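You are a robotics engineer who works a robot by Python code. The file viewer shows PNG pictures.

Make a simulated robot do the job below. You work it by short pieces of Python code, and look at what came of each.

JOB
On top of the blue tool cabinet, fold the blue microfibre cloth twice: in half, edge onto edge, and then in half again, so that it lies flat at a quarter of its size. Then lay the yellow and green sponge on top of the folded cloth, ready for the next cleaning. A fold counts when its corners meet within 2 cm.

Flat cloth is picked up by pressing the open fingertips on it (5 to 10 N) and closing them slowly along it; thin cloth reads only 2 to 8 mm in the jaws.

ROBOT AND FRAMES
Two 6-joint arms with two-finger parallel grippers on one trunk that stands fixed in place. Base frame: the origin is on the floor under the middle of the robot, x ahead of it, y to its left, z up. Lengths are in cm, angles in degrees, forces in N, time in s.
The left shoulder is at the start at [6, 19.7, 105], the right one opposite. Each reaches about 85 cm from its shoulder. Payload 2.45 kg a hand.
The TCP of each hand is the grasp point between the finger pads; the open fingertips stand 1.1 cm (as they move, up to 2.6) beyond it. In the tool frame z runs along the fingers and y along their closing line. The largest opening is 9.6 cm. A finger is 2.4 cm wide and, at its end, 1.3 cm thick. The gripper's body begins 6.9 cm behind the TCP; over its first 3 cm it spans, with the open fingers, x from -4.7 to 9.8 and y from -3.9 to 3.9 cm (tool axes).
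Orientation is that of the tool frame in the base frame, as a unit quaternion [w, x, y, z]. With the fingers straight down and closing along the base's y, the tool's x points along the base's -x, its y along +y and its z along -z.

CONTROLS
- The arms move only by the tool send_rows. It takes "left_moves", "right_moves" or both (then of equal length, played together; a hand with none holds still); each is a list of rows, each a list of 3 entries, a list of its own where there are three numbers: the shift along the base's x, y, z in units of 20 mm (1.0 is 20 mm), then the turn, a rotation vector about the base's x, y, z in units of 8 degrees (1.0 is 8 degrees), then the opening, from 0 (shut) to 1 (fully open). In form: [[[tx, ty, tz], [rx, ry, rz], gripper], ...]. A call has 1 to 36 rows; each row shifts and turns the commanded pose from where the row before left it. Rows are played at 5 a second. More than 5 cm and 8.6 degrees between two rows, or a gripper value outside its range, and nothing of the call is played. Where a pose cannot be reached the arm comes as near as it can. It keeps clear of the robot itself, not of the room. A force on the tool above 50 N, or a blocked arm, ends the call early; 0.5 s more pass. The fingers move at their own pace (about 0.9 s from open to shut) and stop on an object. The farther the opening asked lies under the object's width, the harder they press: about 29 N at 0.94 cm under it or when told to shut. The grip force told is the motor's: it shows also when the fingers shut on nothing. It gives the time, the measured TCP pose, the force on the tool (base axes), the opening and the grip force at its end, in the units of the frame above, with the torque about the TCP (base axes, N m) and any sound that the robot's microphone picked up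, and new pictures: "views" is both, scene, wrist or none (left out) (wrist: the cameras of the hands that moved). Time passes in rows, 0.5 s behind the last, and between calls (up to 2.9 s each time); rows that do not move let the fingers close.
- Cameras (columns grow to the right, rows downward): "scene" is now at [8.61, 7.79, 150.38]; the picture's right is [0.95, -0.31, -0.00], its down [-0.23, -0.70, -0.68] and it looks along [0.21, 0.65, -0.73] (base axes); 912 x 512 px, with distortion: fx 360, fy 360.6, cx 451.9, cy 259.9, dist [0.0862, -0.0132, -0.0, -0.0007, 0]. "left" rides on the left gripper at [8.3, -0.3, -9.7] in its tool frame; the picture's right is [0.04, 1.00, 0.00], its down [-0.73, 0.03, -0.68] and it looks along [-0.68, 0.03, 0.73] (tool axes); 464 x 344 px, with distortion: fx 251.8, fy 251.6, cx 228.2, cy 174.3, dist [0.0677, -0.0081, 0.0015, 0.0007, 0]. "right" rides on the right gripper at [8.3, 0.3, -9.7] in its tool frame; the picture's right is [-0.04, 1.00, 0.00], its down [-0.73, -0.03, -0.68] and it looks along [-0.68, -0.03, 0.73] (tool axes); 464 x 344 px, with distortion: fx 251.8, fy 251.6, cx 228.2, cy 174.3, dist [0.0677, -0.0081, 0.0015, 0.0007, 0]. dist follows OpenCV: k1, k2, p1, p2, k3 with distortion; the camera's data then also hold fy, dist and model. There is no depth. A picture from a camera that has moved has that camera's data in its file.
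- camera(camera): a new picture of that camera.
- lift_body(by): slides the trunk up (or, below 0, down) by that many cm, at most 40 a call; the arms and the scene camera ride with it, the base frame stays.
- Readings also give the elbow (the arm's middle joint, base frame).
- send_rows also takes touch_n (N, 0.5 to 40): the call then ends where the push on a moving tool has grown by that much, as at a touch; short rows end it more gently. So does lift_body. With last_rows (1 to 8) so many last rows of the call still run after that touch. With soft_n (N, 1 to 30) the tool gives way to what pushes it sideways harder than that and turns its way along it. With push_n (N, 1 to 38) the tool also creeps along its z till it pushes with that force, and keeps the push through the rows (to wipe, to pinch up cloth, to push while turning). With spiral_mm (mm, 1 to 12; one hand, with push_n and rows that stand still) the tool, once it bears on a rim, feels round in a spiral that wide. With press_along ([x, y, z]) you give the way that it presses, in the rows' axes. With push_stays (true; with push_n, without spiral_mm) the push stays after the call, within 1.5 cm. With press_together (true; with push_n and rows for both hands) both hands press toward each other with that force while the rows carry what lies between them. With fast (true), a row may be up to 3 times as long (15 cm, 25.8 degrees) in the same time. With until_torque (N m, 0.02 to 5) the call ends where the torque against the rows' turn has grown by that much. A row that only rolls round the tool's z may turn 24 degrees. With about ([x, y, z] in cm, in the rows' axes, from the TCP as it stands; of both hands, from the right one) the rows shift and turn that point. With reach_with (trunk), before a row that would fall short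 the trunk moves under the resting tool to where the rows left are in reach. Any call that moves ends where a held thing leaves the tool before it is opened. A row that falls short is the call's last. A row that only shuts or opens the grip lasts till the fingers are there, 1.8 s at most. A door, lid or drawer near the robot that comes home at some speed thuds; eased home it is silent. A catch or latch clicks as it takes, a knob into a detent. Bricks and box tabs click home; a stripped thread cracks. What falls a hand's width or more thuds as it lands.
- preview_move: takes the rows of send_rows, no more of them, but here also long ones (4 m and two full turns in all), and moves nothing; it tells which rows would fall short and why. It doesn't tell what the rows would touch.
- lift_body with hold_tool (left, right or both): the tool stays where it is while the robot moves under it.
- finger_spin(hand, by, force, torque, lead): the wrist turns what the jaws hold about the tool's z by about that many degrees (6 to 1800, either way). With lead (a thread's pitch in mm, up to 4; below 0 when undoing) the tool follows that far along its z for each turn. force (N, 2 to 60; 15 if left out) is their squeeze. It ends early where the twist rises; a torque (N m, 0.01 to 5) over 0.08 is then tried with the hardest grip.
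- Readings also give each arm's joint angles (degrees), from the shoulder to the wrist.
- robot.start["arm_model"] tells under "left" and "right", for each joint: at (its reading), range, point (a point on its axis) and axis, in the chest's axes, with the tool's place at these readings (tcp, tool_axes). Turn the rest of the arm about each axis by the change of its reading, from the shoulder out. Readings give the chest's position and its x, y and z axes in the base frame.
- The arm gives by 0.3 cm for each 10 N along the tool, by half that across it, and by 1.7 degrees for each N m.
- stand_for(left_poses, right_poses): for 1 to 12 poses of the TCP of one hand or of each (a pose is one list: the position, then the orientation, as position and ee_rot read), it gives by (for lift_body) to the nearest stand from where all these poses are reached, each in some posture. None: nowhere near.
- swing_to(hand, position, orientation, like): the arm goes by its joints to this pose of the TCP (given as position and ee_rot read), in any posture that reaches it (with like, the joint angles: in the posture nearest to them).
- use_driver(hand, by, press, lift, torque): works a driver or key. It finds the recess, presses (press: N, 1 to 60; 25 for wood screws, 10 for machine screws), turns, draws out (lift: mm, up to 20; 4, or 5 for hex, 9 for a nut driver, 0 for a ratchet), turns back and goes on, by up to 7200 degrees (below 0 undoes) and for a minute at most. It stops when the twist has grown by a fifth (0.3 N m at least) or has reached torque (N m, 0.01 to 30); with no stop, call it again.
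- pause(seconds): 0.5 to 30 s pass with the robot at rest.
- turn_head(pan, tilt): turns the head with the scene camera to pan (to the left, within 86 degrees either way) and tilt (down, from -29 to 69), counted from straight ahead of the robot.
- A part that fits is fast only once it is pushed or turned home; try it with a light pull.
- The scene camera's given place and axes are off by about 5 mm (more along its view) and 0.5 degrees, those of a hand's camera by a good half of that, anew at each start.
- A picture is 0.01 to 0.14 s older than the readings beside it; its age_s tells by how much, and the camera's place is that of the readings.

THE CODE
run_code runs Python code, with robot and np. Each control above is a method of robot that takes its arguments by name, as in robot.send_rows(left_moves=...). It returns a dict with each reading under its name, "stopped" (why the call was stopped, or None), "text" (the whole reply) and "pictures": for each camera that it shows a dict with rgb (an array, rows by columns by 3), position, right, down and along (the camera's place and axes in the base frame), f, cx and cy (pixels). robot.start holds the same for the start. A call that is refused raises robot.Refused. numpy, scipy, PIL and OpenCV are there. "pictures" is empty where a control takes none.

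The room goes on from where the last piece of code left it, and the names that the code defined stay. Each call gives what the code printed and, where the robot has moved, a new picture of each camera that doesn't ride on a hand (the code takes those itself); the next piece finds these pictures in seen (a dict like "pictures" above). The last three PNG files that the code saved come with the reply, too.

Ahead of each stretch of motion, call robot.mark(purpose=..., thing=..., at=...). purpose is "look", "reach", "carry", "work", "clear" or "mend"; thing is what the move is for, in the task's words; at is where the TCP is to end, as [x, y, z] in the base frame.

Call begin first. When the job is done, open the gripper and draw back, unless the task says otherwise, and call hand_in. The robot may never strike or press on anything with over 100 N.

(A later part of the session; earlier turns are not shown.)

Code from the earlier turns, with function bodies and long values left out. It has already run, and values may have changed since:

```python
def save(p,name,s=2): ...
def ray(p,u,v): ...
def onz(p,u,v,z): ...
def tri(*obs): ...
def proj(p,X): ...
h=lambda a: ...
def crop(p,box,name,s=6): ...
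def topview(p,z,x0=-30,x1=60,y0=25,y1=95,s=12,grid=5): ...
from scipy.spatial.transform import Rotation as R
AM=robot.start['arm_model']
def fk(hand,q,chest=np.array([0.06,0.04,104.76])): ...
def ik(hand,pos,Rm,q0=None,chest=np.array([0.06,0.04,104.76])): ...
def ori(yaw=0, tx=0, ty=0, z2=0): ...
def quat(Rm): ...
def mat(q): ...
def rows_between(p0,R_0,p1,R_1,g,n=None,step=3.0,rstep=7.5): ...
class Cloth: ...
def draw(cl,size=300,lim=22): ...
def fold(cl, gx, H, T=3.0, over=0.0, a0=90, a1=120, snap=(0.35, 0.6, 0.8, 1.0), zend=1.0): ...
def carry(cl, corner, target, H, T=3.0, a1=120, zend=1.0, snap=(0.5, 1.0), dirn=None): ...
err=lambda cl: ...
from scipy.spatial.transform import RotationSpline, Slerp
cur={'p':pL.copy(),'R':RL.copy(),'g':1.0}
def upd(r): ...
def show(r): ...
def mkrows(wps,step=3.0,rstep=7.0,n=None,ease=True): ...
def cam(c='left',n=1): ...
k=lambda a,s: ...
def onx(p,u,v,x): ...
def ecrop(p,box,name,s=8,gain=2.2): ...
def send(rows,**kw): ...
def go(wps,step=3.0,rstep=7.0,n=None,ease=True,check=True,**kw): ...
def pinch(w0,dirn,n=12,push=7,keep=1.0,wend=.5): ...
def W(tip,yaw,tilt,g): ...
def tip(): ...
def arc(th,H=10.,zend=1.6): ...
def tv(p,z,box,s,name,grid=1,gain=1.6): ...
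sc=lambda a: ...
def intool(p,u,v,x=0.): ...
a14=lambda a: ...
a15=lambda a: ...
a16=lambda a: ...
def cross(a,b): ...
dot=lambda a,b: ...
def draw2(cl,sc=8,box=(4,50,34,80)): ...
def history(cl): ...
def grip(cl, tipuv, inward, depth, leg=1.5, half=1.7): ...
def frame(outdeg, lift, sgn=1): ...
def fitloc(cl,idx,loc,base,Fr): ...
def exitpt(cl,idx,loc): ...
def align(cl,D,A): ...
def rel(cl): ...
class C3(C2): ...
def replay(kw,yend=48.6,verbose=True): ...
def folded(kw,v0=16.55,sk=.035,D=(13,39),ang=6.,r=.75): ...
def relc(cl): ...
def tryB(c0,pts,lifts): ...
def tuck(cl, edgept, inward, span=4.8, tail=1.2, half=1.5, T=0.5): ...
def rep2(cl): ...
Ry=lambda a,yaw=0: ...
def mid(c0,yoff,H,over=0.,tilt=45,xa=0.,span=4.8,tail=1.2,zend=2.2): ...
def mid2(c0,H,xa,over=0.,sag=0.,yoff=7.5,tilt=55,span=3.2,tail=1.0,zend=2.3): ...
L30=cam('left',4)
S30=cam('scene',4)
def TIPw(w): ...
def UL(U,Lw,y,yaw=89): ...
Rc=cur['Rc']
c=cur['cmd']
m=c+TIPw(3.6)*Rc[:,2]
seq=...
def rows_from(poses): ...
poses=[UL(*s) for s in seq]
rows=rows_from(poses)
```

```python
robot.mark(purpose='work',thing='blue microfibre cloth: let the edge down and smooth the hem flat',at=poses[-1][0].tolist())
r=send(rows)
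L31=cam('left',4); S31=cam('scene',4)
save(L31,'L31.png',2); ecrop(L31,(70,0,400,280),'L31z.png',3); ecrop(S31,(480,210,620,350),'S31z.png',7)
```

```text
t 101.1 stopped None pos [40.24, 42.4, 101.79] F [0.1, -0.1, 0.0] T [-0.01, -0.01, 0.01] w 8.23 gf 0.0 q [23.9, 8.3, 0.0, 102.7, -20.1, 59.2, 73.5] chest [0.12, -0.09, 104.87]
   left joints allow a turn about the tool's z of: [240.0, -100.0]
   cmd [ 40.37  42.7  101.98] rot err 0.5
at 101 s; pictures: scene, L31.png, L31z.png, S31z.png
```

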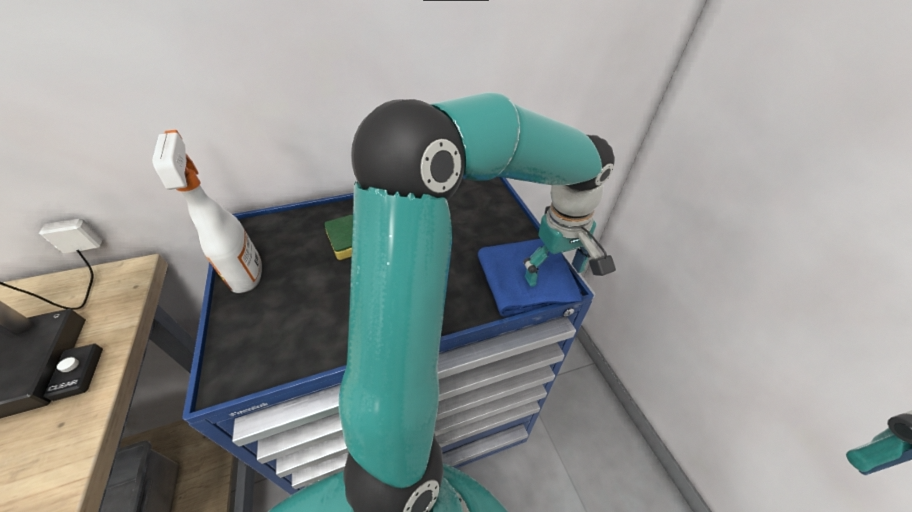

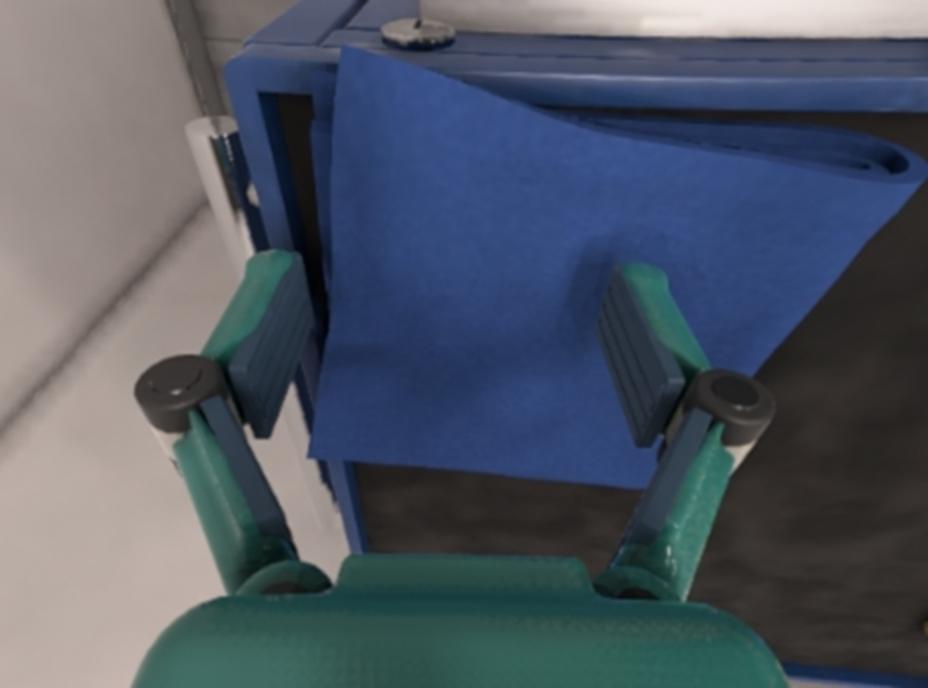

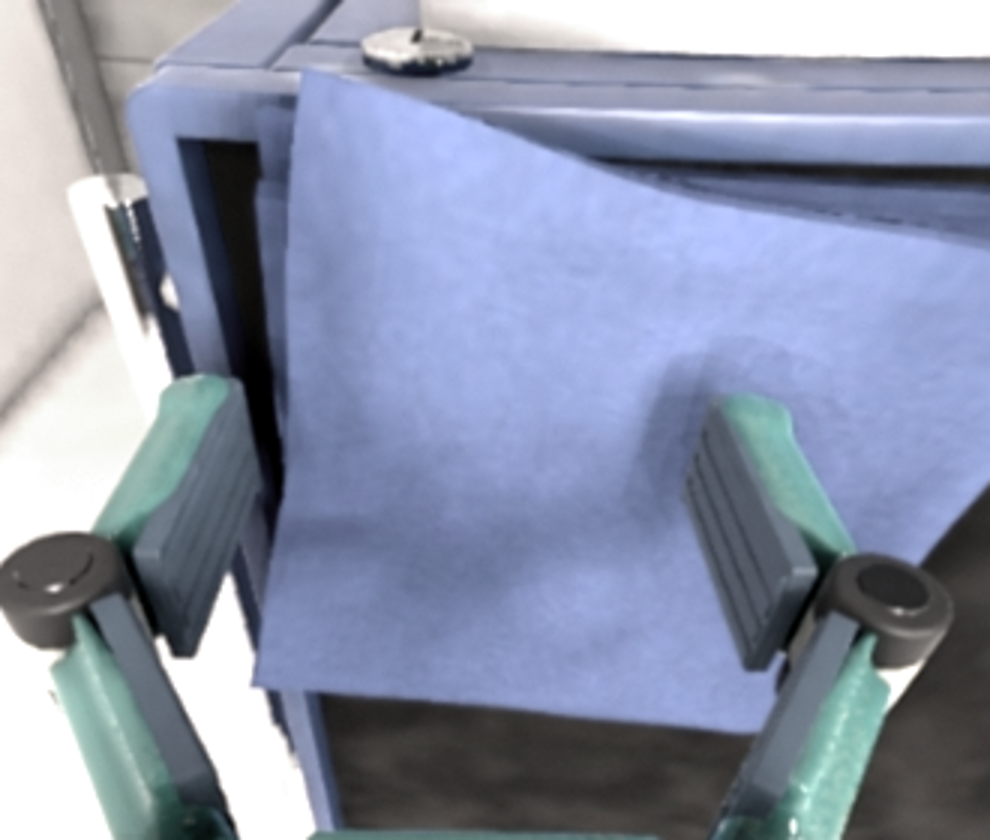

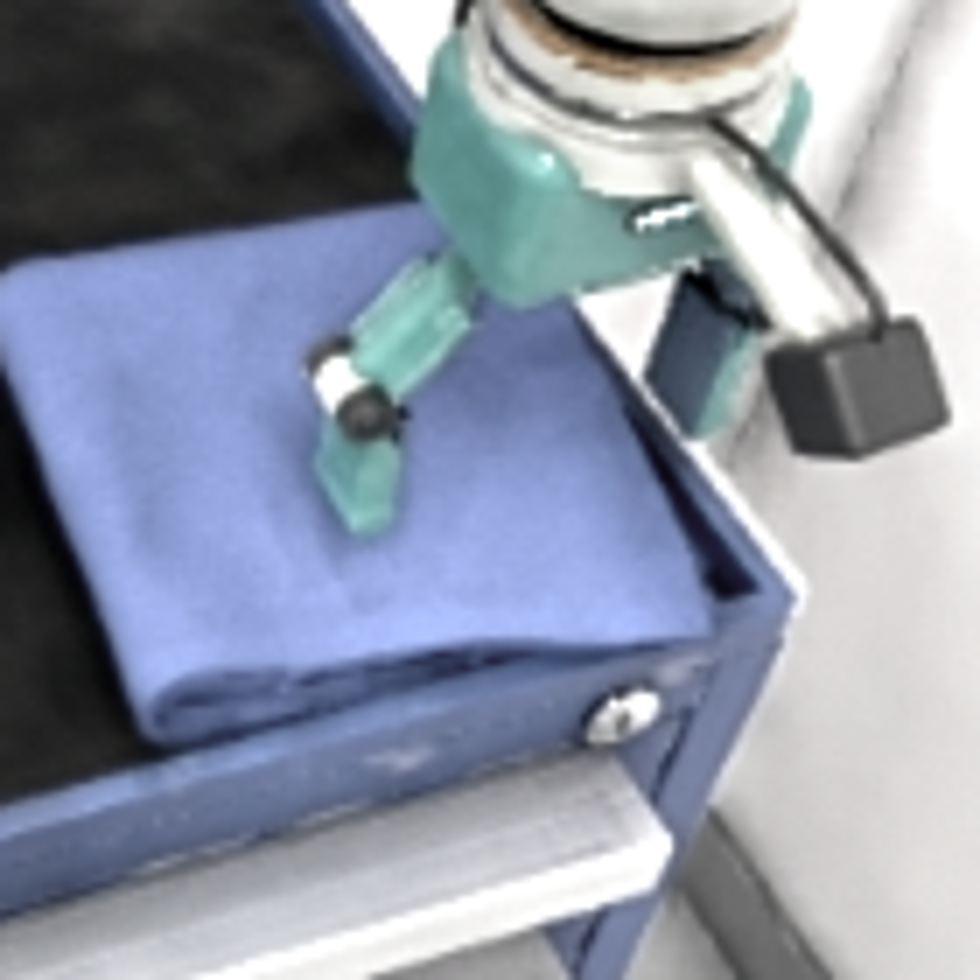

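```python
L31=cam('left',12); S31=cam('scene',12)
ecrop(L31,(110,5,230,125),'L31c.png',9)
ecrop(L31,(120,140,230,260),'L31q.png',8)
tv(L31,97.8,(27,50,35,58),44,'L31t.png')
for nm,uv in [('D',(343,46)),('B',(312,70)),('C',(312,120)),('Q',(310,457)),('fold near',(925,170))]:
    print(nm,[onz(L31,*k(uv,2),z) for z in (96.5,97.3,98,98.6)])
ks=lambda a:(480+(a[0]+.5)/7-.5,210+(a[1]+.5)/7-.5)
print(tri((L31,*k((343,46),2)),(S31,*ks((712,635)))))
print('lip corner',onz(L31,*k((259,93),2),97.1),onz(S31,*ks((760,594)),97.1))
```

```text
D [array([43.76, 37.78, 96.5 ]), array([43.56, 37.6 , 97.3 ]), array([43.39, 37.44, 98.  ]), array([43.24, 37.3 , 98.6 ])]
B [array([44.68, 38.38, 96.5 ]), array([44.43, 38.16, 97.3 ]), array([44.22, 37.97, 98.  ]), array([44.04, 37.81, 98.6 ])]
C [array([44.92, 39.66, 96.5 ]), array([44.66, 39.38, 97.3 ]), array([44.43, 39.13, 98.  ]), array([44.24, 38.92, 98.6 ])]
Q [array([47.95, 56.6 , 96.5 ]), array([47.53, 55.42, 97.3 ]), array([47.17, 54.39, 98.  ]), array([46.85, 53.51, 98.6 ])]
fold near [array([27.47, 40.5 , 96.5 ]), array([28.14, 40.17, 97.3 ]), array([28.72, 39.89, 98.  ]), array([29.22, 39.64, 98.6 ])]
(array([43.51, 37.96, 96.72]), [np.float64(0.29933274133295845), np.float64(0.2993327413329315)])
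lip corner [46.03 38.84 97.1 ] [44.97 38.76 97.1 ]
at 101 s; pictures: L31c.png, L31q.png, L31t.png
```

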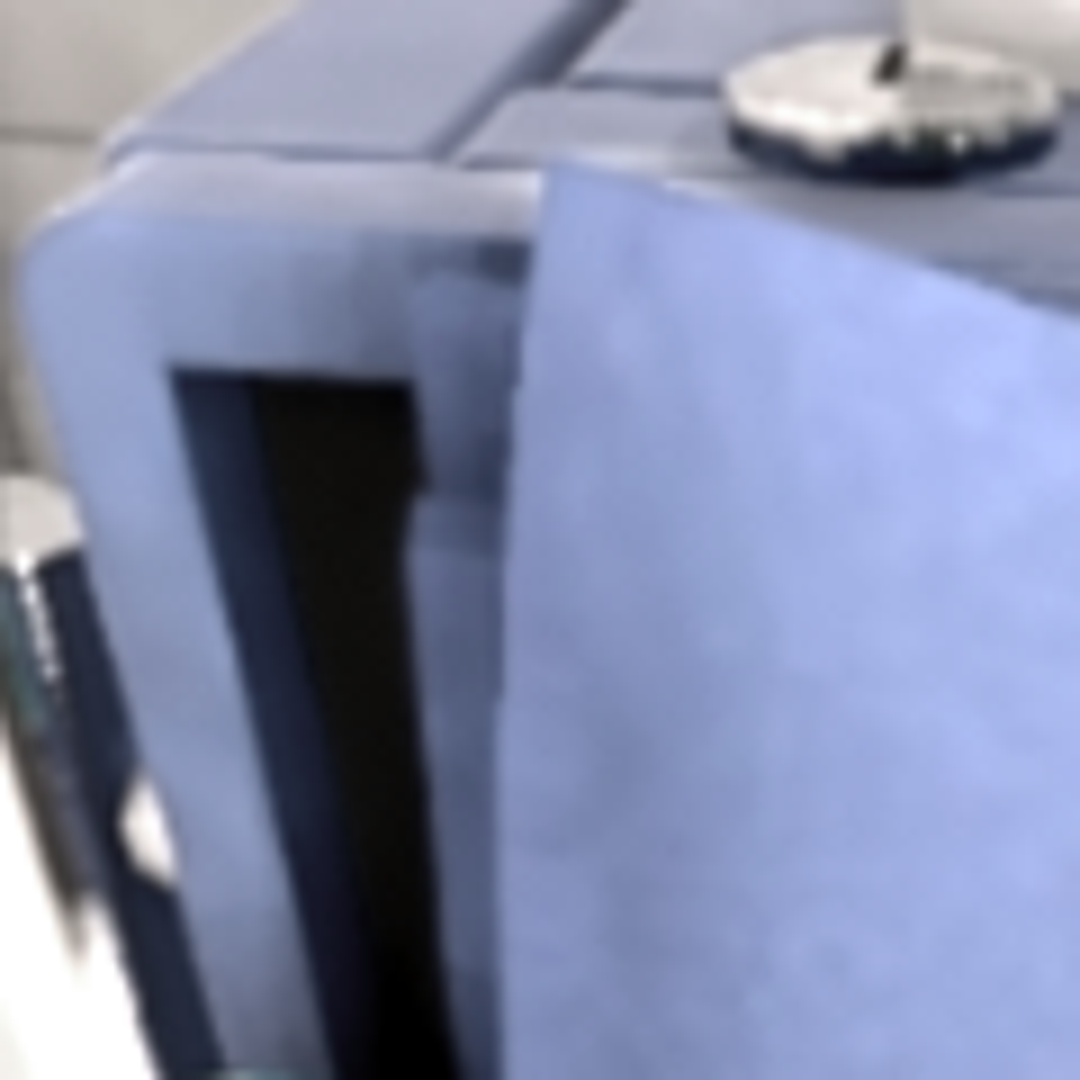

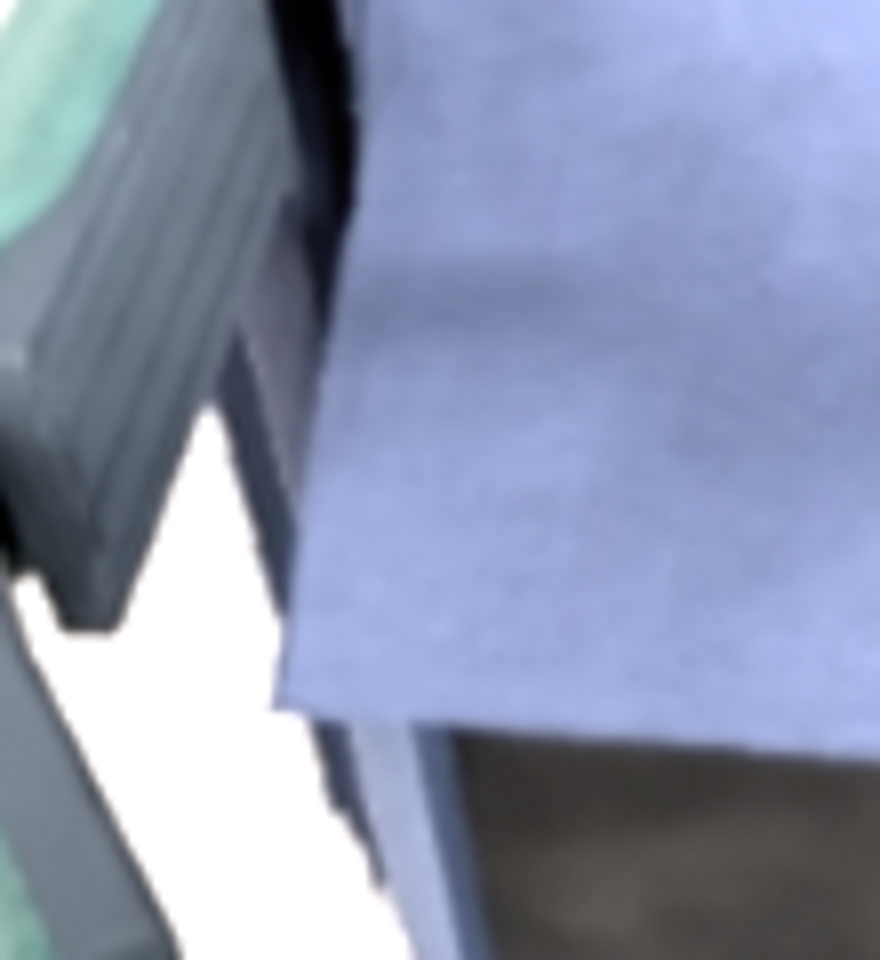

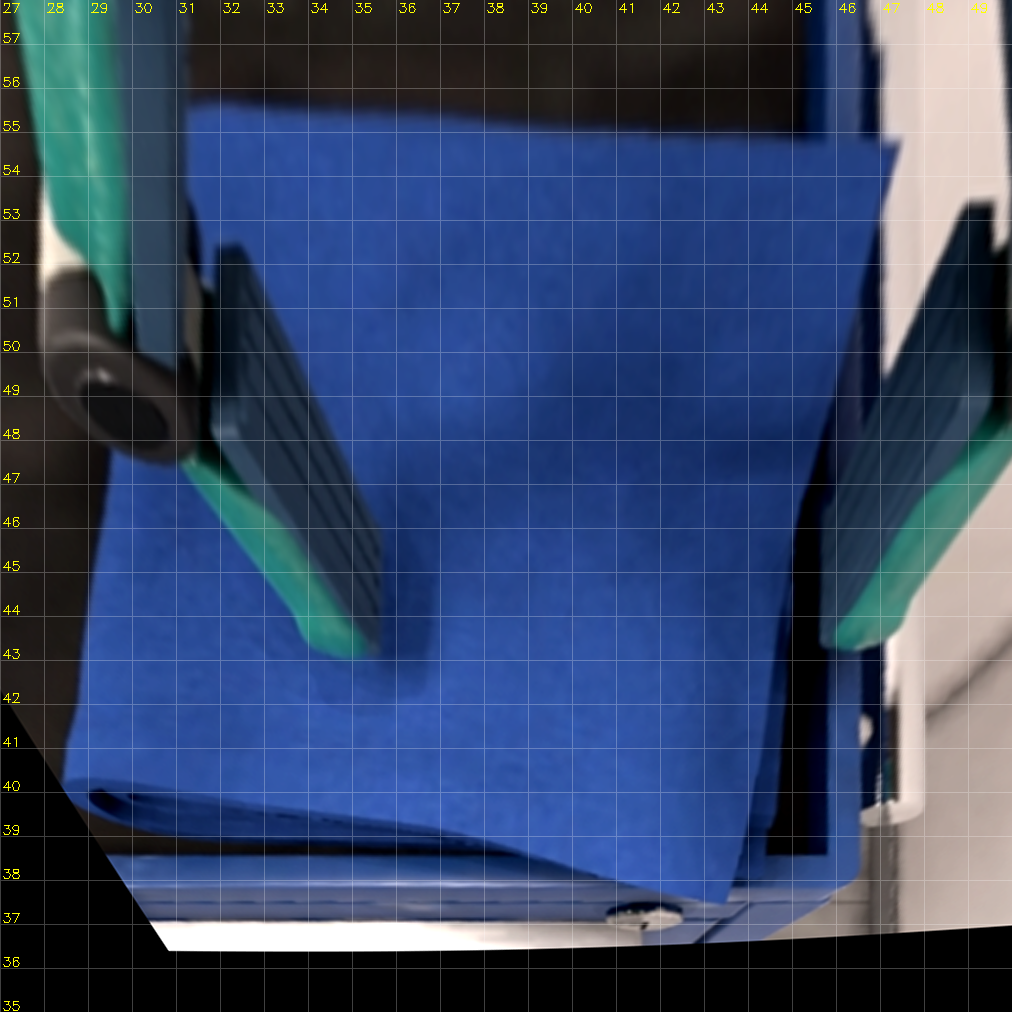

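```python
ecrop(S31,(535,280,605,325),'S31c.png',16)
S31c=dict(S31); S31c['position']=np.array(S31['position'])+np.array([1.06,.08,0])
print(tri((L31,*k((343,46),2)),(S31c,*ks((712,635)))))
print('lip outer top edge',[onz(L31,110+u/9,5+v/9,97.1) for u,v in [(200,215),(500,235)]],[onz(L31,110+u/9,5+v/9,96.8) for u,v in [(200,160),(500,172)]])
q0=np.array(cur['r']['left_joints']) if 'left_joints' in cur['r'] else None
print([k_ for k_ in cur['r'].keys()])
print(robot.start['right_position'])
```

```text
(array([43.3 , 37.34, 98.37]), [np.float64(0.011879163442896037), np.float64(0.011879163442925071)])
lip outer top edge [array([45.66, 38.02, 97.1 ]), array([43.96, 38.02, 97.1 ])] [array([45.71, 37.82, 96.8 ]), array([43.99, 37.78, 96.8 ])]
['stopped', 'text', 't', 'left_position', 'left_ee_rot', 'left_force', 'left_torque', 'left_width', 'left_grip_force', 'left_joint angles', 'left_elbow', 'right_position', 'right_ee_rot', 'right_force', 'right_torque', 'right_width', 'right_grip_force', 'right_joint angles', 'right_elbow', "left joints allow a turn about the tool's z of", 'trunk travel left (down, up)', 'chest position', 'chest axes', 'head pan, tilt', 'pictures']
[37.18, 0.59, 124.39]
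at 101 s; pictures: S31c.png
```

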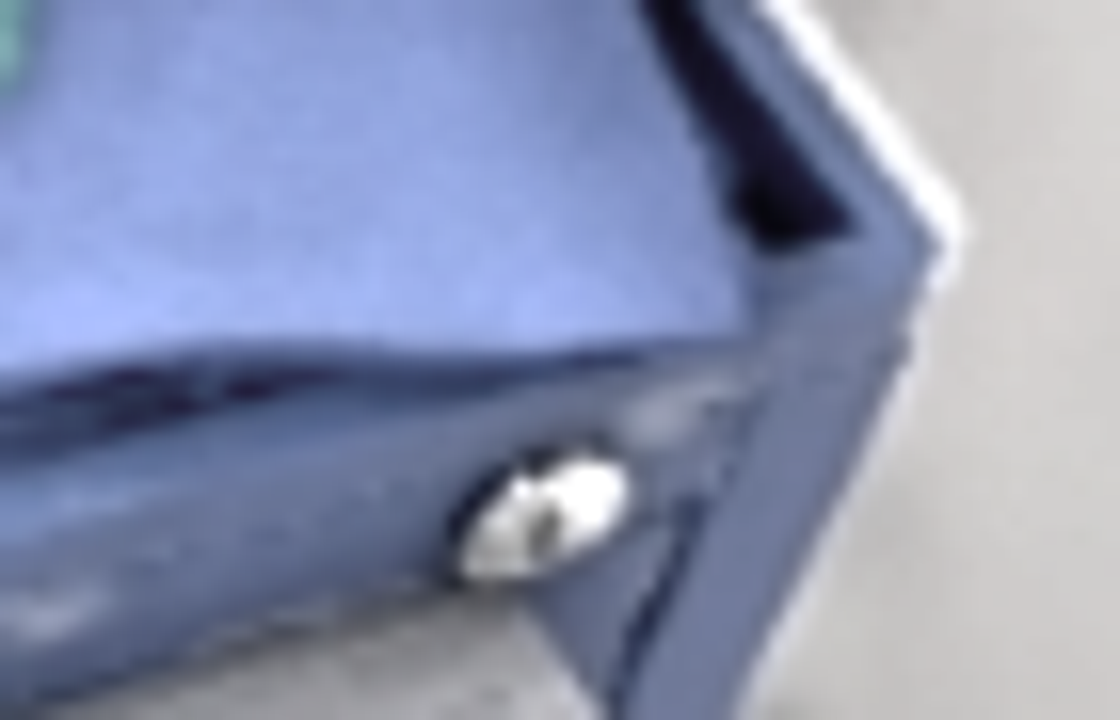

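```python
q0=np.array(cur['r']['left_joint angles'])
print(AM['left']['range'], cur['r']['right_elbow'], mat(cur['r']['right_ee_rot']).round(2))
for yaw in (0,15,30):
  for tilt in (45,55,65,75):
    p,Rm,g=W((42.8,37.3,98.5),yaw,tilt,.3)
    q,e=ik('left',p,Rm,q0); 
    out=fk('left',q,np.array([0.06,0.04,104.76]))
    d=p-cur['cmd']; rv=R.from_matrix(Rm@cur['Rc'].T).as_rotvec(degrees=True)
    t=robot.preview_move(left_moves=[[(d/2).tolist(),(rv/8).tolist(),.3]])['text']
    print(yaw,tilt,q.round(0),round(e,2),t[:150])
print(np.round(out[2],1))
```

```text
[[-129.0, 129.0], [-84.0, 118.0], [0.0, 0.0], [2.0, 147.0], [-164.0, 164.0], [-115.0, 115.0], [-172.0, 172.0]] [17.49, -17.94, 136.41] [[-1.  0. -0.]
 [ 0.  1.  0.]
 [ 0.  0. -1.]]
0 45 [ -6.  22.   0. 118. -69.  75.  48.] 0.0 every row is in reach
0 55 [ -8.  27.   0. 119. -75.  82.  56.] 0.0 every row is in reach
0 65 [ -9.  33.   0. 120. -80.  90.  64.] 0.0 every row is in reach
0 75 [ -9.  40.   0. 120. -83.  98.  70.] 0.0 every row is in reach
15 45 [ -4.  27.   0. 107. -61.  83.  52.] 0.0 every row is in reach
15 55 [ -6.  33.   0. 107. -66.  90.  58.] 0.0 every row is in reach
15 65 [ -7.  39.   0. 106. -70.  97.  63.] 0.0 every row is in reach
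15 75 [ -7.  45.   0. 106. -73. 104.  67.] 0.0 every row is in reach
30 45 [ -2.  33.   0.  96. -54.  91.  56.] 0.0 every row is in reach
30 55 [ -3.  39.   0.  94. -58.  98.  60.] 0.0 every row is in reach
30 65 [ -4.  44.   0.  92. -62. 105.  62.] 0.0 every row is in reach
30 75 [ -3.  50.   0.  90. -65. 112.  65.] 0.0 every row is in reach
[[  6.   14.3  90.1]
 [  6.   19.8 104.9]
 [ 13.7  21.5 111.1]
 [ 34.   24.6 123.1]
 [ 42.5  22.4 118.7]
 [ 54.8  16.6 104.9]
 [ 51.4  22.4 103.1]]
at 101 s; pictures: scene
```

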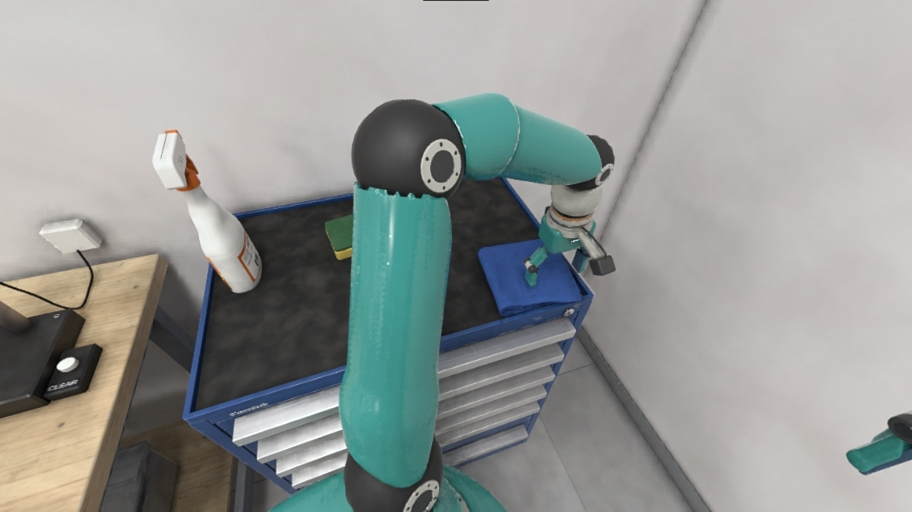

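```python
ch=np.array([0.12,-0.09,104.87])
qr=np.array(cur['r']['right_joint angles']); pr,Rr,jr=fk('right',qr,ch); print(np.round(jr,1),pr)
def segd(a,b,P):
    t=np.clip((P-a)@(b-a)/((b-a)@(b-a)),0,1); return np.linalg.norm(a+t[:,None]*(b-a)-P,axis=1)
RP=np.array([pr+Rr@np.array([x,y,z]) for x in (-1.2,1.2) for y,z in [(6.1,1),(7.3,-3),(4,-7),(4,-12),(4,-18)]])
for yaw in (0,8,15,22):
  for tilt in (60,70):
    p,Rm,g=W((42.8,35.8,98.5),yaw,tilt,.3)
    q,e=ik('left',p,Rm,q0,ch); _,_,j=fk('left',q,ch); j=np.array(j)
    print(yaw,tilt,j[3:].round(0).tolist(),[round(segd(j[i],j[i+1],RP).min(),1) for i in (2,3,4,5)])
```

```text
[[  6.1 -14.4  90.2]
 [  6.1 -19.8 105. ]
 [  8.9 -20.1 114.7]
 [ 17.7 -18.  136.6]
 [ 24.  -12.9 142.1]
 [ 37.2   0.5 146.7]
 [ 37.2   0.5 139.7]] [ 37.14   0.48 124.5 ]
0 60 [[26.0, 25.0, 132.0], [33.0, 22.0, 126.0], [43.0, 14.0, 111.0], [43.0, 20.0, 107.0]] [np.float64(20.5), np.float64(14.3), np.float64(12.5), np.float64(15.5)]
0 70 [[29.0, 24.0, 129.0], [36.0, 20.0, 123.0], [43.0, 13.0, 107.0], [43.0, 19.0, 105.0]] [np.float64(17.5), np.float64(13.0), np.float64(12.3), np.float64(18.1)]
8 60 [[27.0, 25.0, 130.0], [35.0, 22.0, 126.0], [46.0, 15.0, 111.0], [45.0, 21.0, 107.0]] [np.float64(19.4), np.float64(14.2), np.float64(12.9), np.float64(16.7)]
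8 70 [[30.0, 24.0, 128.0], [37.0, 20.0, 123.0], [46.0, 13.0, 107.0], [45.0, 19.0, 105.0]] [np.float64(16.8), np.float64(13.3), np.float64(12.7), np.float64(19.2)]
15 60 [[29.0, 25.0, 129.0], [37.0, 22.0, 125.0], [48.0, 15.0, 111.0], [47.0, 21.0, 107.0]] [np.float64(18.7), np.float64(14.5), np.float64(13.7), np.float64(18.2)]
15 70 [[31.0, 24.0, 127.0], [39.0, 20.0, 122.0], [49.0, 13.0, 107.0], [47.0, 20.0, 105.0]] [np.float64(16.5), np.float64(13.8), np.float64(13.5), np.float64(20.7)]
22 60 [[30.0, 25.0, 128.0], [38.0, 22.0, 124.0], [51.0, 16.0, 111.0], [49.0, 22.0, 107.0]] [np.float64(18.3), np.float64(15.0), np.float64(14.8), np.float64(20.1)]
22 70 [[32.0, 24.0, 126.0], [40.0, 21.0, 121.0], [52.0, 14.0, 107.0], [49.0, 20.0, 105.0]] [np.float64(16.5), np.float64(14.7), np.float64(14.5), np.float64(22.5)]
at 101 s; pictures: none, as the robot has not moved
```

```python
def LW(lo,yaw,tilt,w):
    Rm=ori(0,tilt,0,yaw); m=np.array(lo,float)+w/2*Rm[:,1]; return (m-TIPw(w)*Rm[:,2],Rm,w/9.6)
YAW,TILT=5,70
end=LW((42.7,36.0,97.45),YAW,TILT,2.6)
print(end[1].round(2))
sl=Slerp([0,1],R.from_matrix(np.array([cur['Rc'],end[1]])))
def mid(f,tp,w): Rm=sl([f]).as_matrix()[0]; return (np.array(tp)-TIPw(w)*Rm[:,2],Rm,w/9.6)
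wps=[mid(.2,(40.9,41.3,102.6),6.6),mid(.5,(41.8,37.8,102.8),4.2),mid(.8,(42.5,35.6,100.6),2.8),end]
cur['p']=cur['cmd'].copy(); cur['R']=cur['Rc']
rows=mkrows(wps,3.0,7.5)
p=cur['cmd'].copy(); Rm=cur['Rc']
for r_ in rows:
    p=p+2*np.array(r_[0]); Rm=R.from_rotvec(np.array(r_[1])*8,degrees=True).as_matrix()@Rm; w=r_[2]*9.6
    pts=np.array([p+Rm@np.array([x,s*(w/2+t),TIPw(w)-b]) for x in(-1.2,1.2) for s in(-1,1) for t,b in((0,0),(1.3,.5),(2.6,4.5))])
    i=pts[:,2].argmin(); j=pts[:,1].argmax()
    print(p.round(1),round(w,1),'low',pts[i].round(1),'front',pts[j].round(1),round(np.linalg.norm(r_[1])*8,1))
print(robot.preview_move(left_moves=rows)['text'])
```

```text
[[-1.   -0.03 -0.08]
 [-0.09  0.34  0.94]
 [ 0.    0.94 -0.34]]
[ 40.5  42.4 102.7] 8.0 low [ 36.5  41.5 100.9] front [ 35.3  44.  101.5] 4.0
[ 40.7  42.1 103.3] 7.7 low [ 44.3  40.6 101.3] front [ 35.7  44.  102.3] 4.1
[ 40.8  41.7 104. ] 7.3 low [ 44.1  40.2 101.7] front [ 36.1  43.9 103.1] 4.5
[ 41.   41.3 104.4] 6.9 low [ 43.9  39.7 101.9] front [ 36.5  43.7 103.8] 4.9
[ 41.2  40.7 104.6] 6.5 low [ 43.6  39.2 101.8] front [ 37.1  43.4 104.2] 5.5
[ 41.5  40.  104.7] 6.0 low [ 43.4  38.5 101.6] front [ 37.7  42.9 104.5] 6.0
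[ 41.8  39.  104.7] 5.5 low [ 43.1  37.7 101.5] front [ 38.4  42.2 104.7] 6.5
[ 42.1  38.  104.8] 5.0 low [ 44.1  36.2 101.3] front [ 39.2  41.3 105. ] 6.9
[ 42.3  36.9 104.8] 4.5 low [ 43.7  35.4 101.1] front [ 40.   40.4 105.2] 7.2
[ 42.5  36.1 104.7] 4.0 low [ 43.4  34.8 101. ] front [ 40.7  39.6 105.4] 7.3
[ 42.7  35.2 104.3] 3.7 low [ 43.1  34.2 100.5] front [ 41.3  38.7 105.2] 7.2
[ 42.9  34.4 103.6] 3.4 low [42.9 33.7 99.8] front [ 41.9  37.9 104.6] 6.9
[ 43.   33.8 102.8] 3.1 low [42.6 33.4 99.1] front [ 42.4  37.3 104. ] 6.5
[ 43.   33.5 102.2] 2.9 low [42.4 33.5 98.6] front [ 42.8  36.9 103.4] 6.0
[ 43.   33.5 101.6] 2.8 low [42.2 33.7 98.1] front [ 43.1  36.8 103. ] 5.5
[ 43.   33.5 101. ] 2.7 low [42.  33.9 97.6] front [ 43.3  36.8 102.6] 4.9
[ 43.   33.6 100.5] 2.7 low [41.9 34.2 97.2] front [ 43.5  36.8 102.1] 4.5
[ 42.9  33.8 100. ] 2.6 low [41.7 34.6 96.8] front [ 43.7  36.8 101.7] 4.1
[42.9 34.  99.6] 2.6 low [44.  35.2 96.4] front [43.8 37.  99.9] 4.0
every row is in reach
at 101 s; pictures: scene
```

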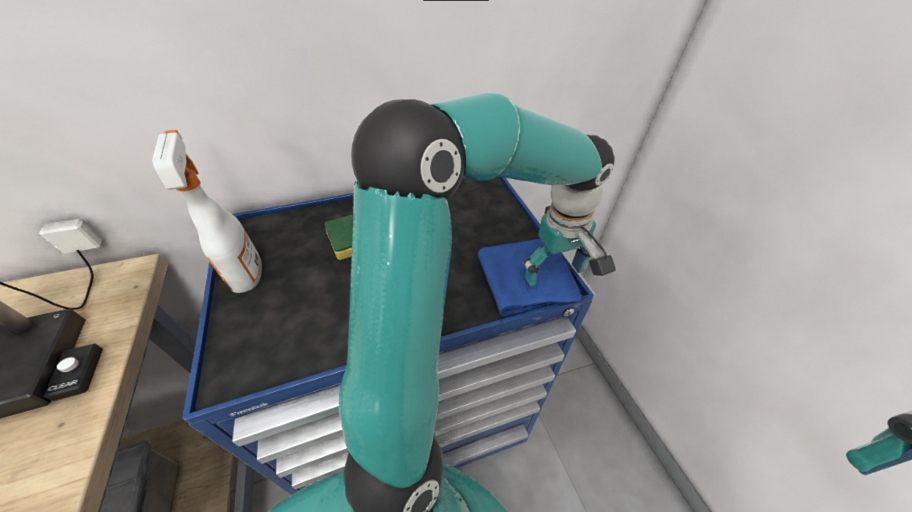

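```python
robot.mark(purpose='reach',thing='top corner of the blue microfibre cloth',at=end[0].tolist())
r=send(rows)
L32=cam('left',10); S32=cam('scene',10)
save(L32,'L32.png',2); ecrop(L32,(140,10,330,200),'L32z.png',6); ecrop(S32,(470,210,620,350),'S32z.png',7)
```

```text
t 105.2 stopped None pos [42.66, 33.8, 99.41] F [-0.4, 0.2, 0.1] T [0.02, 0.0, -0.01] w 2.7 gf 0.2 q [-10.4, 38.2, 0.0, 116.4, -76.6, 96.1, 67.2] chest [0.15, -0.07, 104.87]
   left joints allow a turn about the tool's z of: [240.0, -100.0]
   cmd [42.87 34.03 99.55] rot err 0.48
at 105 s; pictures: scene, L32.png, L32z.png, S32z.png
```

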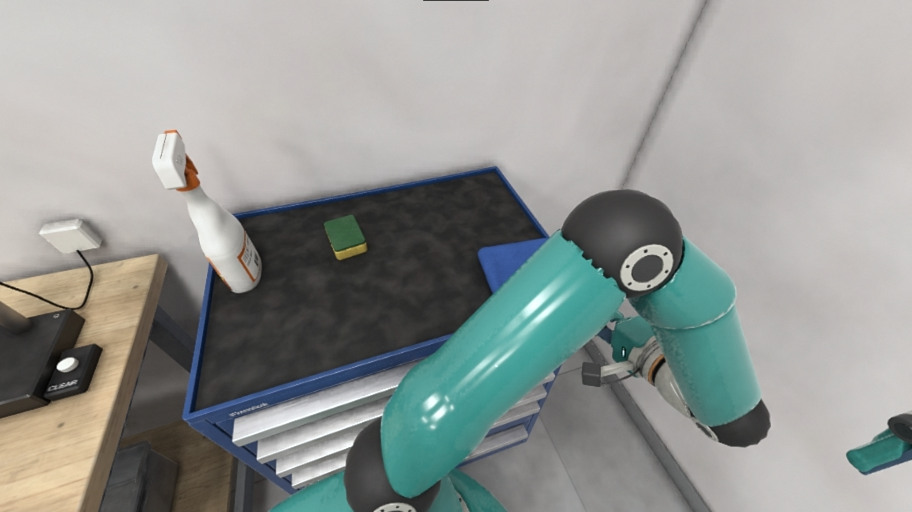

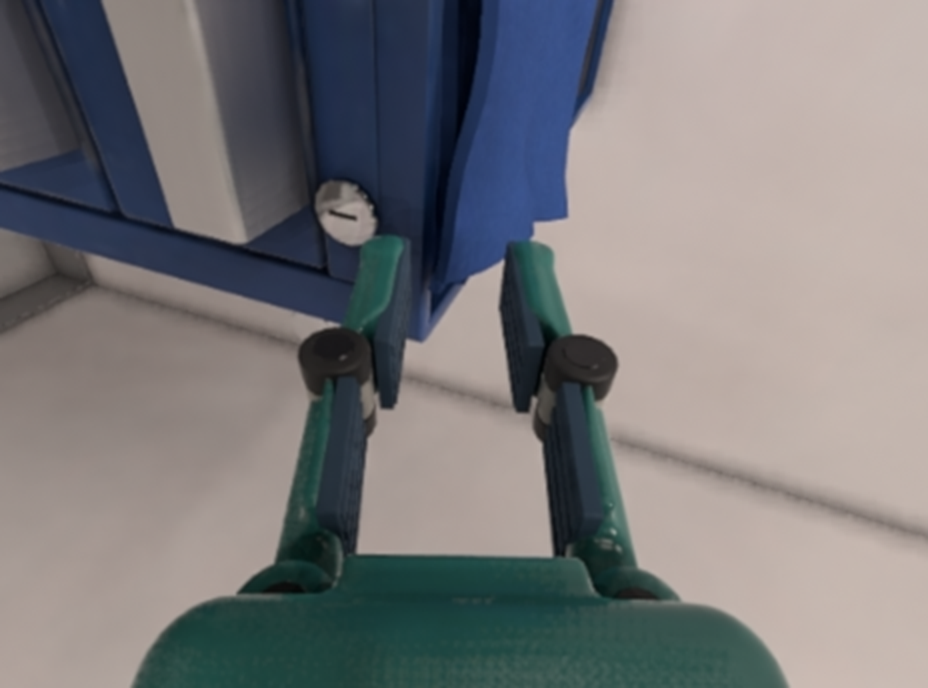

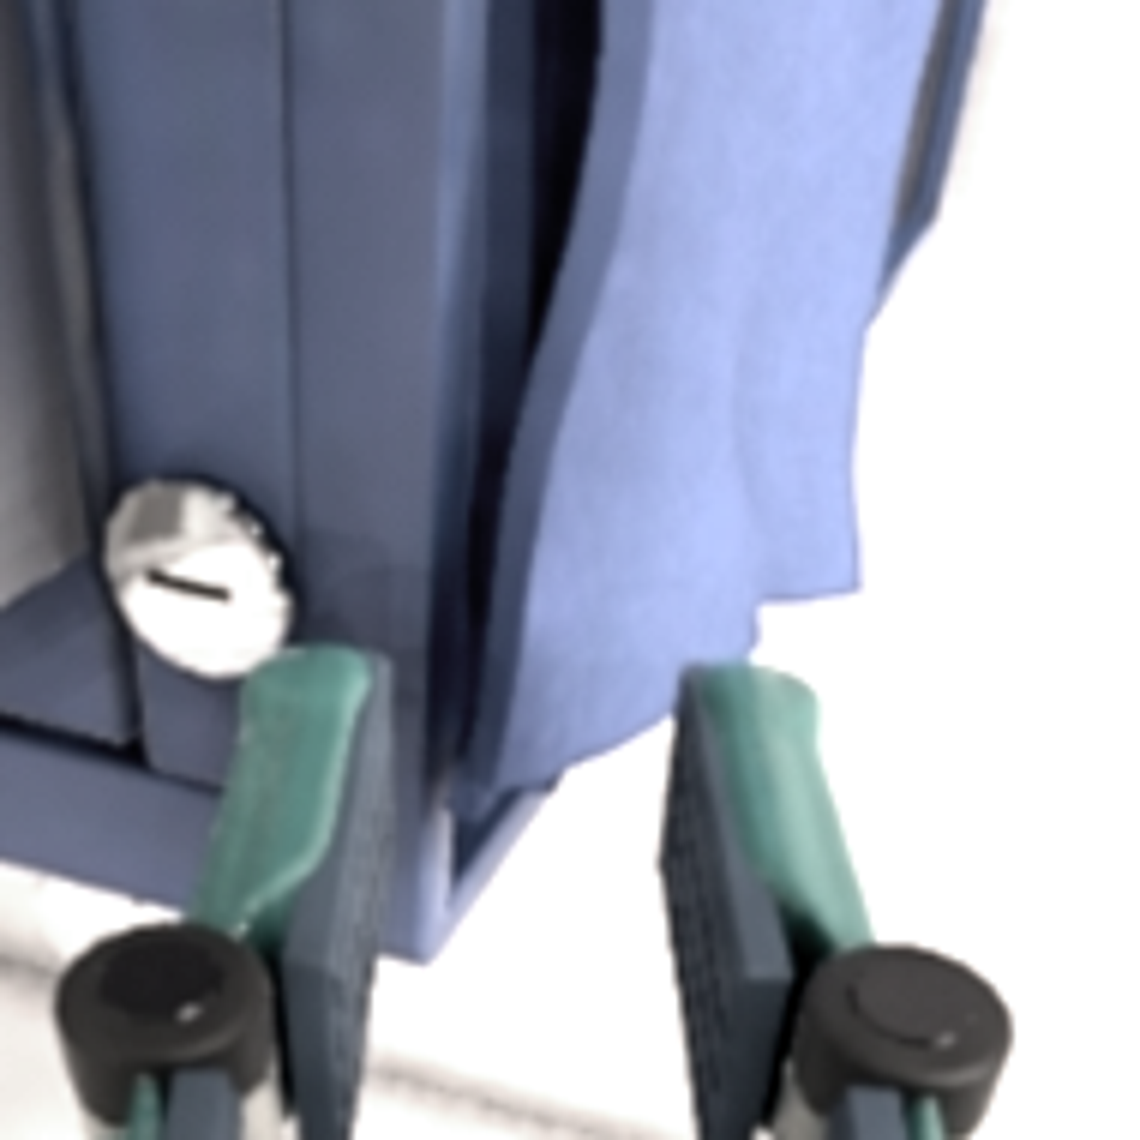

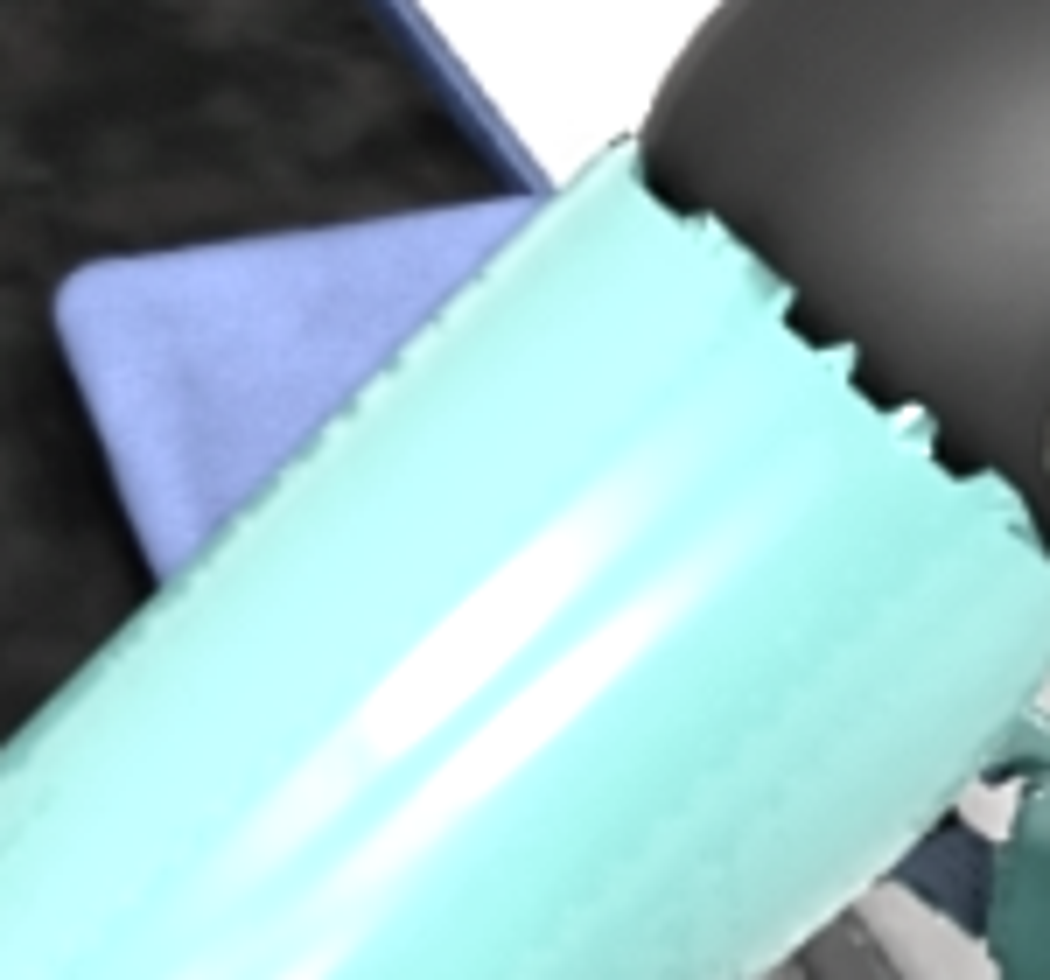

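```python
z32=lambda a:(140+(a[0]+.5)/6-.5,10+(a[1]+.5)/6-.5)
print('D top',tri((L31,*k((343,46),2)),(L32,*z32((495,790)))))
print('D bot',tri((L31,*k((343,46),2)),(L32,*z32((462,787)))))
print('Q top',tri((L31,*k((310,457),2)),(L32,*z32((860,588)))))
print('lip in',tri((L31,*k((259,93),2)),(L32,*z32((450,905)))))
print('B',tri((L31,*k((312,70),2)),(L32,*z32((465,845)))))
print('C',tri((L31,*k((312,130),2)),(L32,*z32((558,785)))))
print('finger low',intool(L32,*z32((385,655)),1.2),'up',intool(L32,*z32((685,668)),1.2))
def ony(p,u,v,y):
    o,d=ray(p,u,v); return o+(y-o[1])/d[1]*d
for a in [(440,100),(430,500),(425,900)]: print('lip outer',ony(L32,*z32(a),38.0))
for a,y in [((650,0),38.6),((600,0),38.6),((570,380),38.2),((530,380),38.2),((520,600),37.8),((490,600),37.8)]: print(a,ony(L32,*z32(a),y))
ecrop(L32,(195,100,275,180),'L32c.png',14)
```

```text
D top (array([43.49, 37.37, 98.02]), [np.float64(0.11942415899412767), np.float64(0.11942415899413156)])
D bot (array([43.6 , 37.46, 97.62]), [np.float64(0.1298356705413418), np.float64(0.12983567054135278)])
Q top (array([ 46.23,  51.36, 100.01]), [np.float64(0.12672618201700453), np.float64(0.12672618201700905)])
lip in (array([46.18, 38.79, 97.03]), [np.float64(0.13635958286834363), np.float64(0.13635958286834743)])
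B (array([44.57, 37.99, 97.5 ]), [np.float64(0.22647629808096542), np.float64(0.2264762980809474)])
C (array([44.49, 39.3 , 98.14]), [np.float64(0.06283246502972169), np.float64(0.06283246502970571)])
finger low (array([ 1.2 , -1.12,  2.27]), array([41.33, 35.44, 97.57])) up (array([1.2 , 1.53, 2.22]), array([ 41.24,  36.3 , 100.07]))
lip outer [37.53 38.   96.89]
lip outer [40.93 38.   96.91]
lip outer [45.77 38.   97.  ]
(650, 0) [36.72 38.6  98.47]
(600, 0) [36.76 38.6  98.04]
(570, 380) [39.61 38.2  98.19]
(530, 380) [39.68 38.2  97.8 ]
(520, 600) [41.66 37.8  97.99]
(490, 600) [41.73 37.8  97.68]
at 105 s; pictures: L32c.png
```

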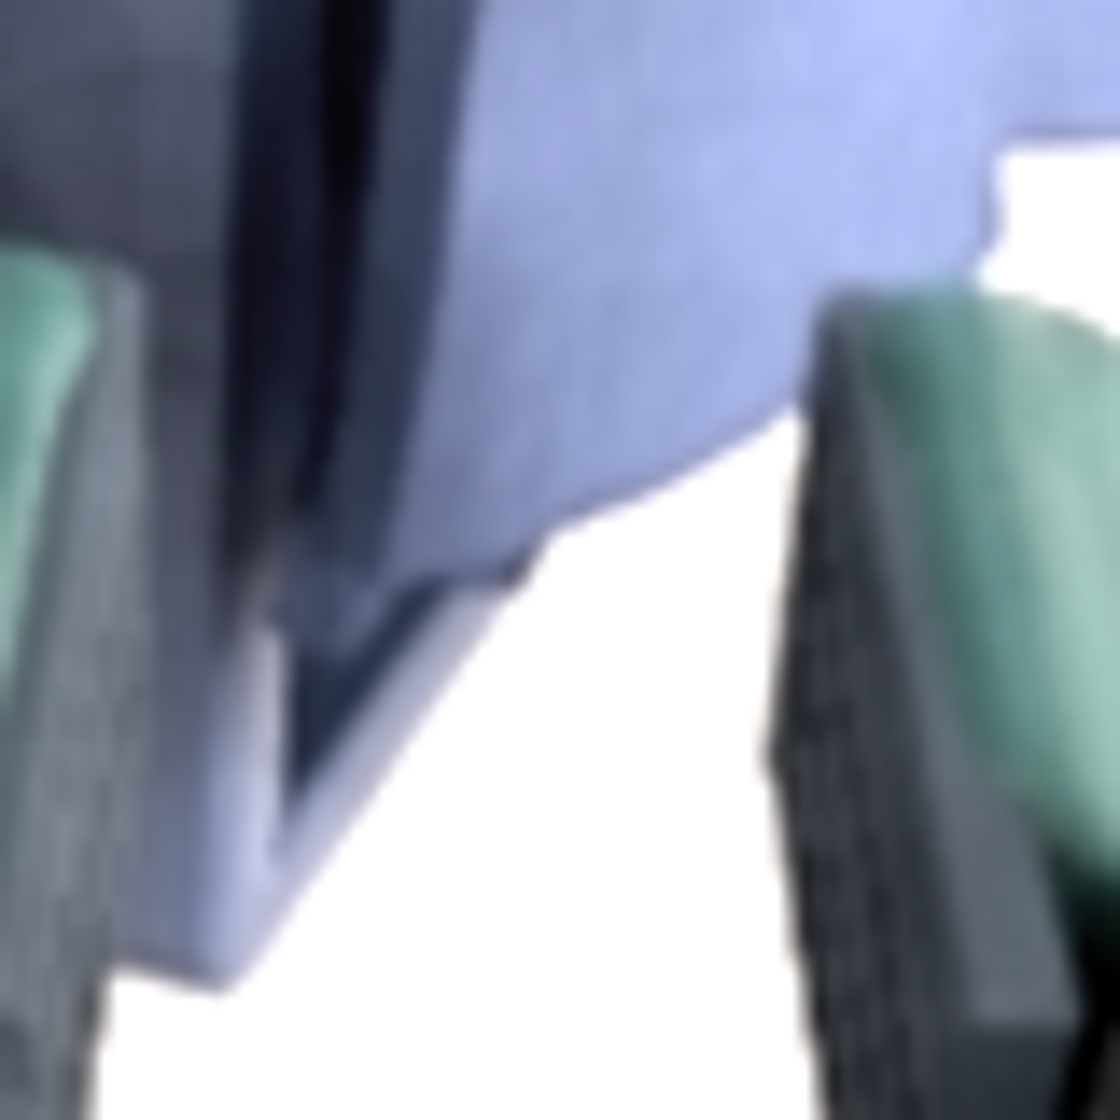

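```python
wps=[LW((42.88,37.2,97.15),5,76,2.6),LW((42.9,37.85,97.25),5,78,2.6),LW((42.9,37.98,97.8),5,78,2.6),LW((42.9,38.25,98.4),5,78,2.6),LW((42.9,38.72,98.75),5,78,2.6)]
poses=[LW((42.76,36.4,97.33),5,72,2.6),LW((42.83,36.85,97.22),5,74,2.6),LW((42.88,37.3,97.15),5,76,2.6),LW((42.9,37.65,97.15),5,77.5,2.6),LW((42.9,37.85,97.25),5,78,2.6),LW((42.9,37.92,97.5),5,78,2.6),LW((42.9,37.98,97.8),5,78,2.6),LW((42.9,38.1,98.15),5,78,2.6),LW((42.9,38.28,98.45),5,78,2.6),LW((42.9,38.5,98.65),5,78,2.6),LW((42.9,38.72,98.75),5,78,2.6)]
rows=rows_from(poses); print(robot.preview_move(left_moves=rows)['text'])
robot.mark(purpose='reach',thing='top corner of the blue microfibre cloth',at=poses[-1][0].tolist())
r=send(rows,touch_n=4)
L33=cam('left',10); ecrop(L33,(150,30,320,200),'L33z.png',6.0.__int__())
```

```text
every row is in reach
t 107.2 stopped stopped in row 7 (left hand): the force on the tool changed by as much as was asked; the commanded pose now lies on the row's line, as far along as the tool got pos [43.12, 35.28, 99.16] F [-0.6, -0.5, 1.3] T [-0.02, 0.02, -0.01] w 2.7 gf 0.0 q [-7.7, 42.8, 0.0, 115.7, -81.3, 101.6, 70.2] chest [0.14, -0.1, 104.88]
   left joints allow a turn about the tool's z of: [240.0, -100.0]
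   stopped in row 7 (left hand): the force on the tool changed by as much as was asked; the commanded pose now lies on the row's line, as far along as the tool got
   cmd [43.12 35.28 99.16] rot err 0.0
at 107 s; pictures: scene, L33z.png
```

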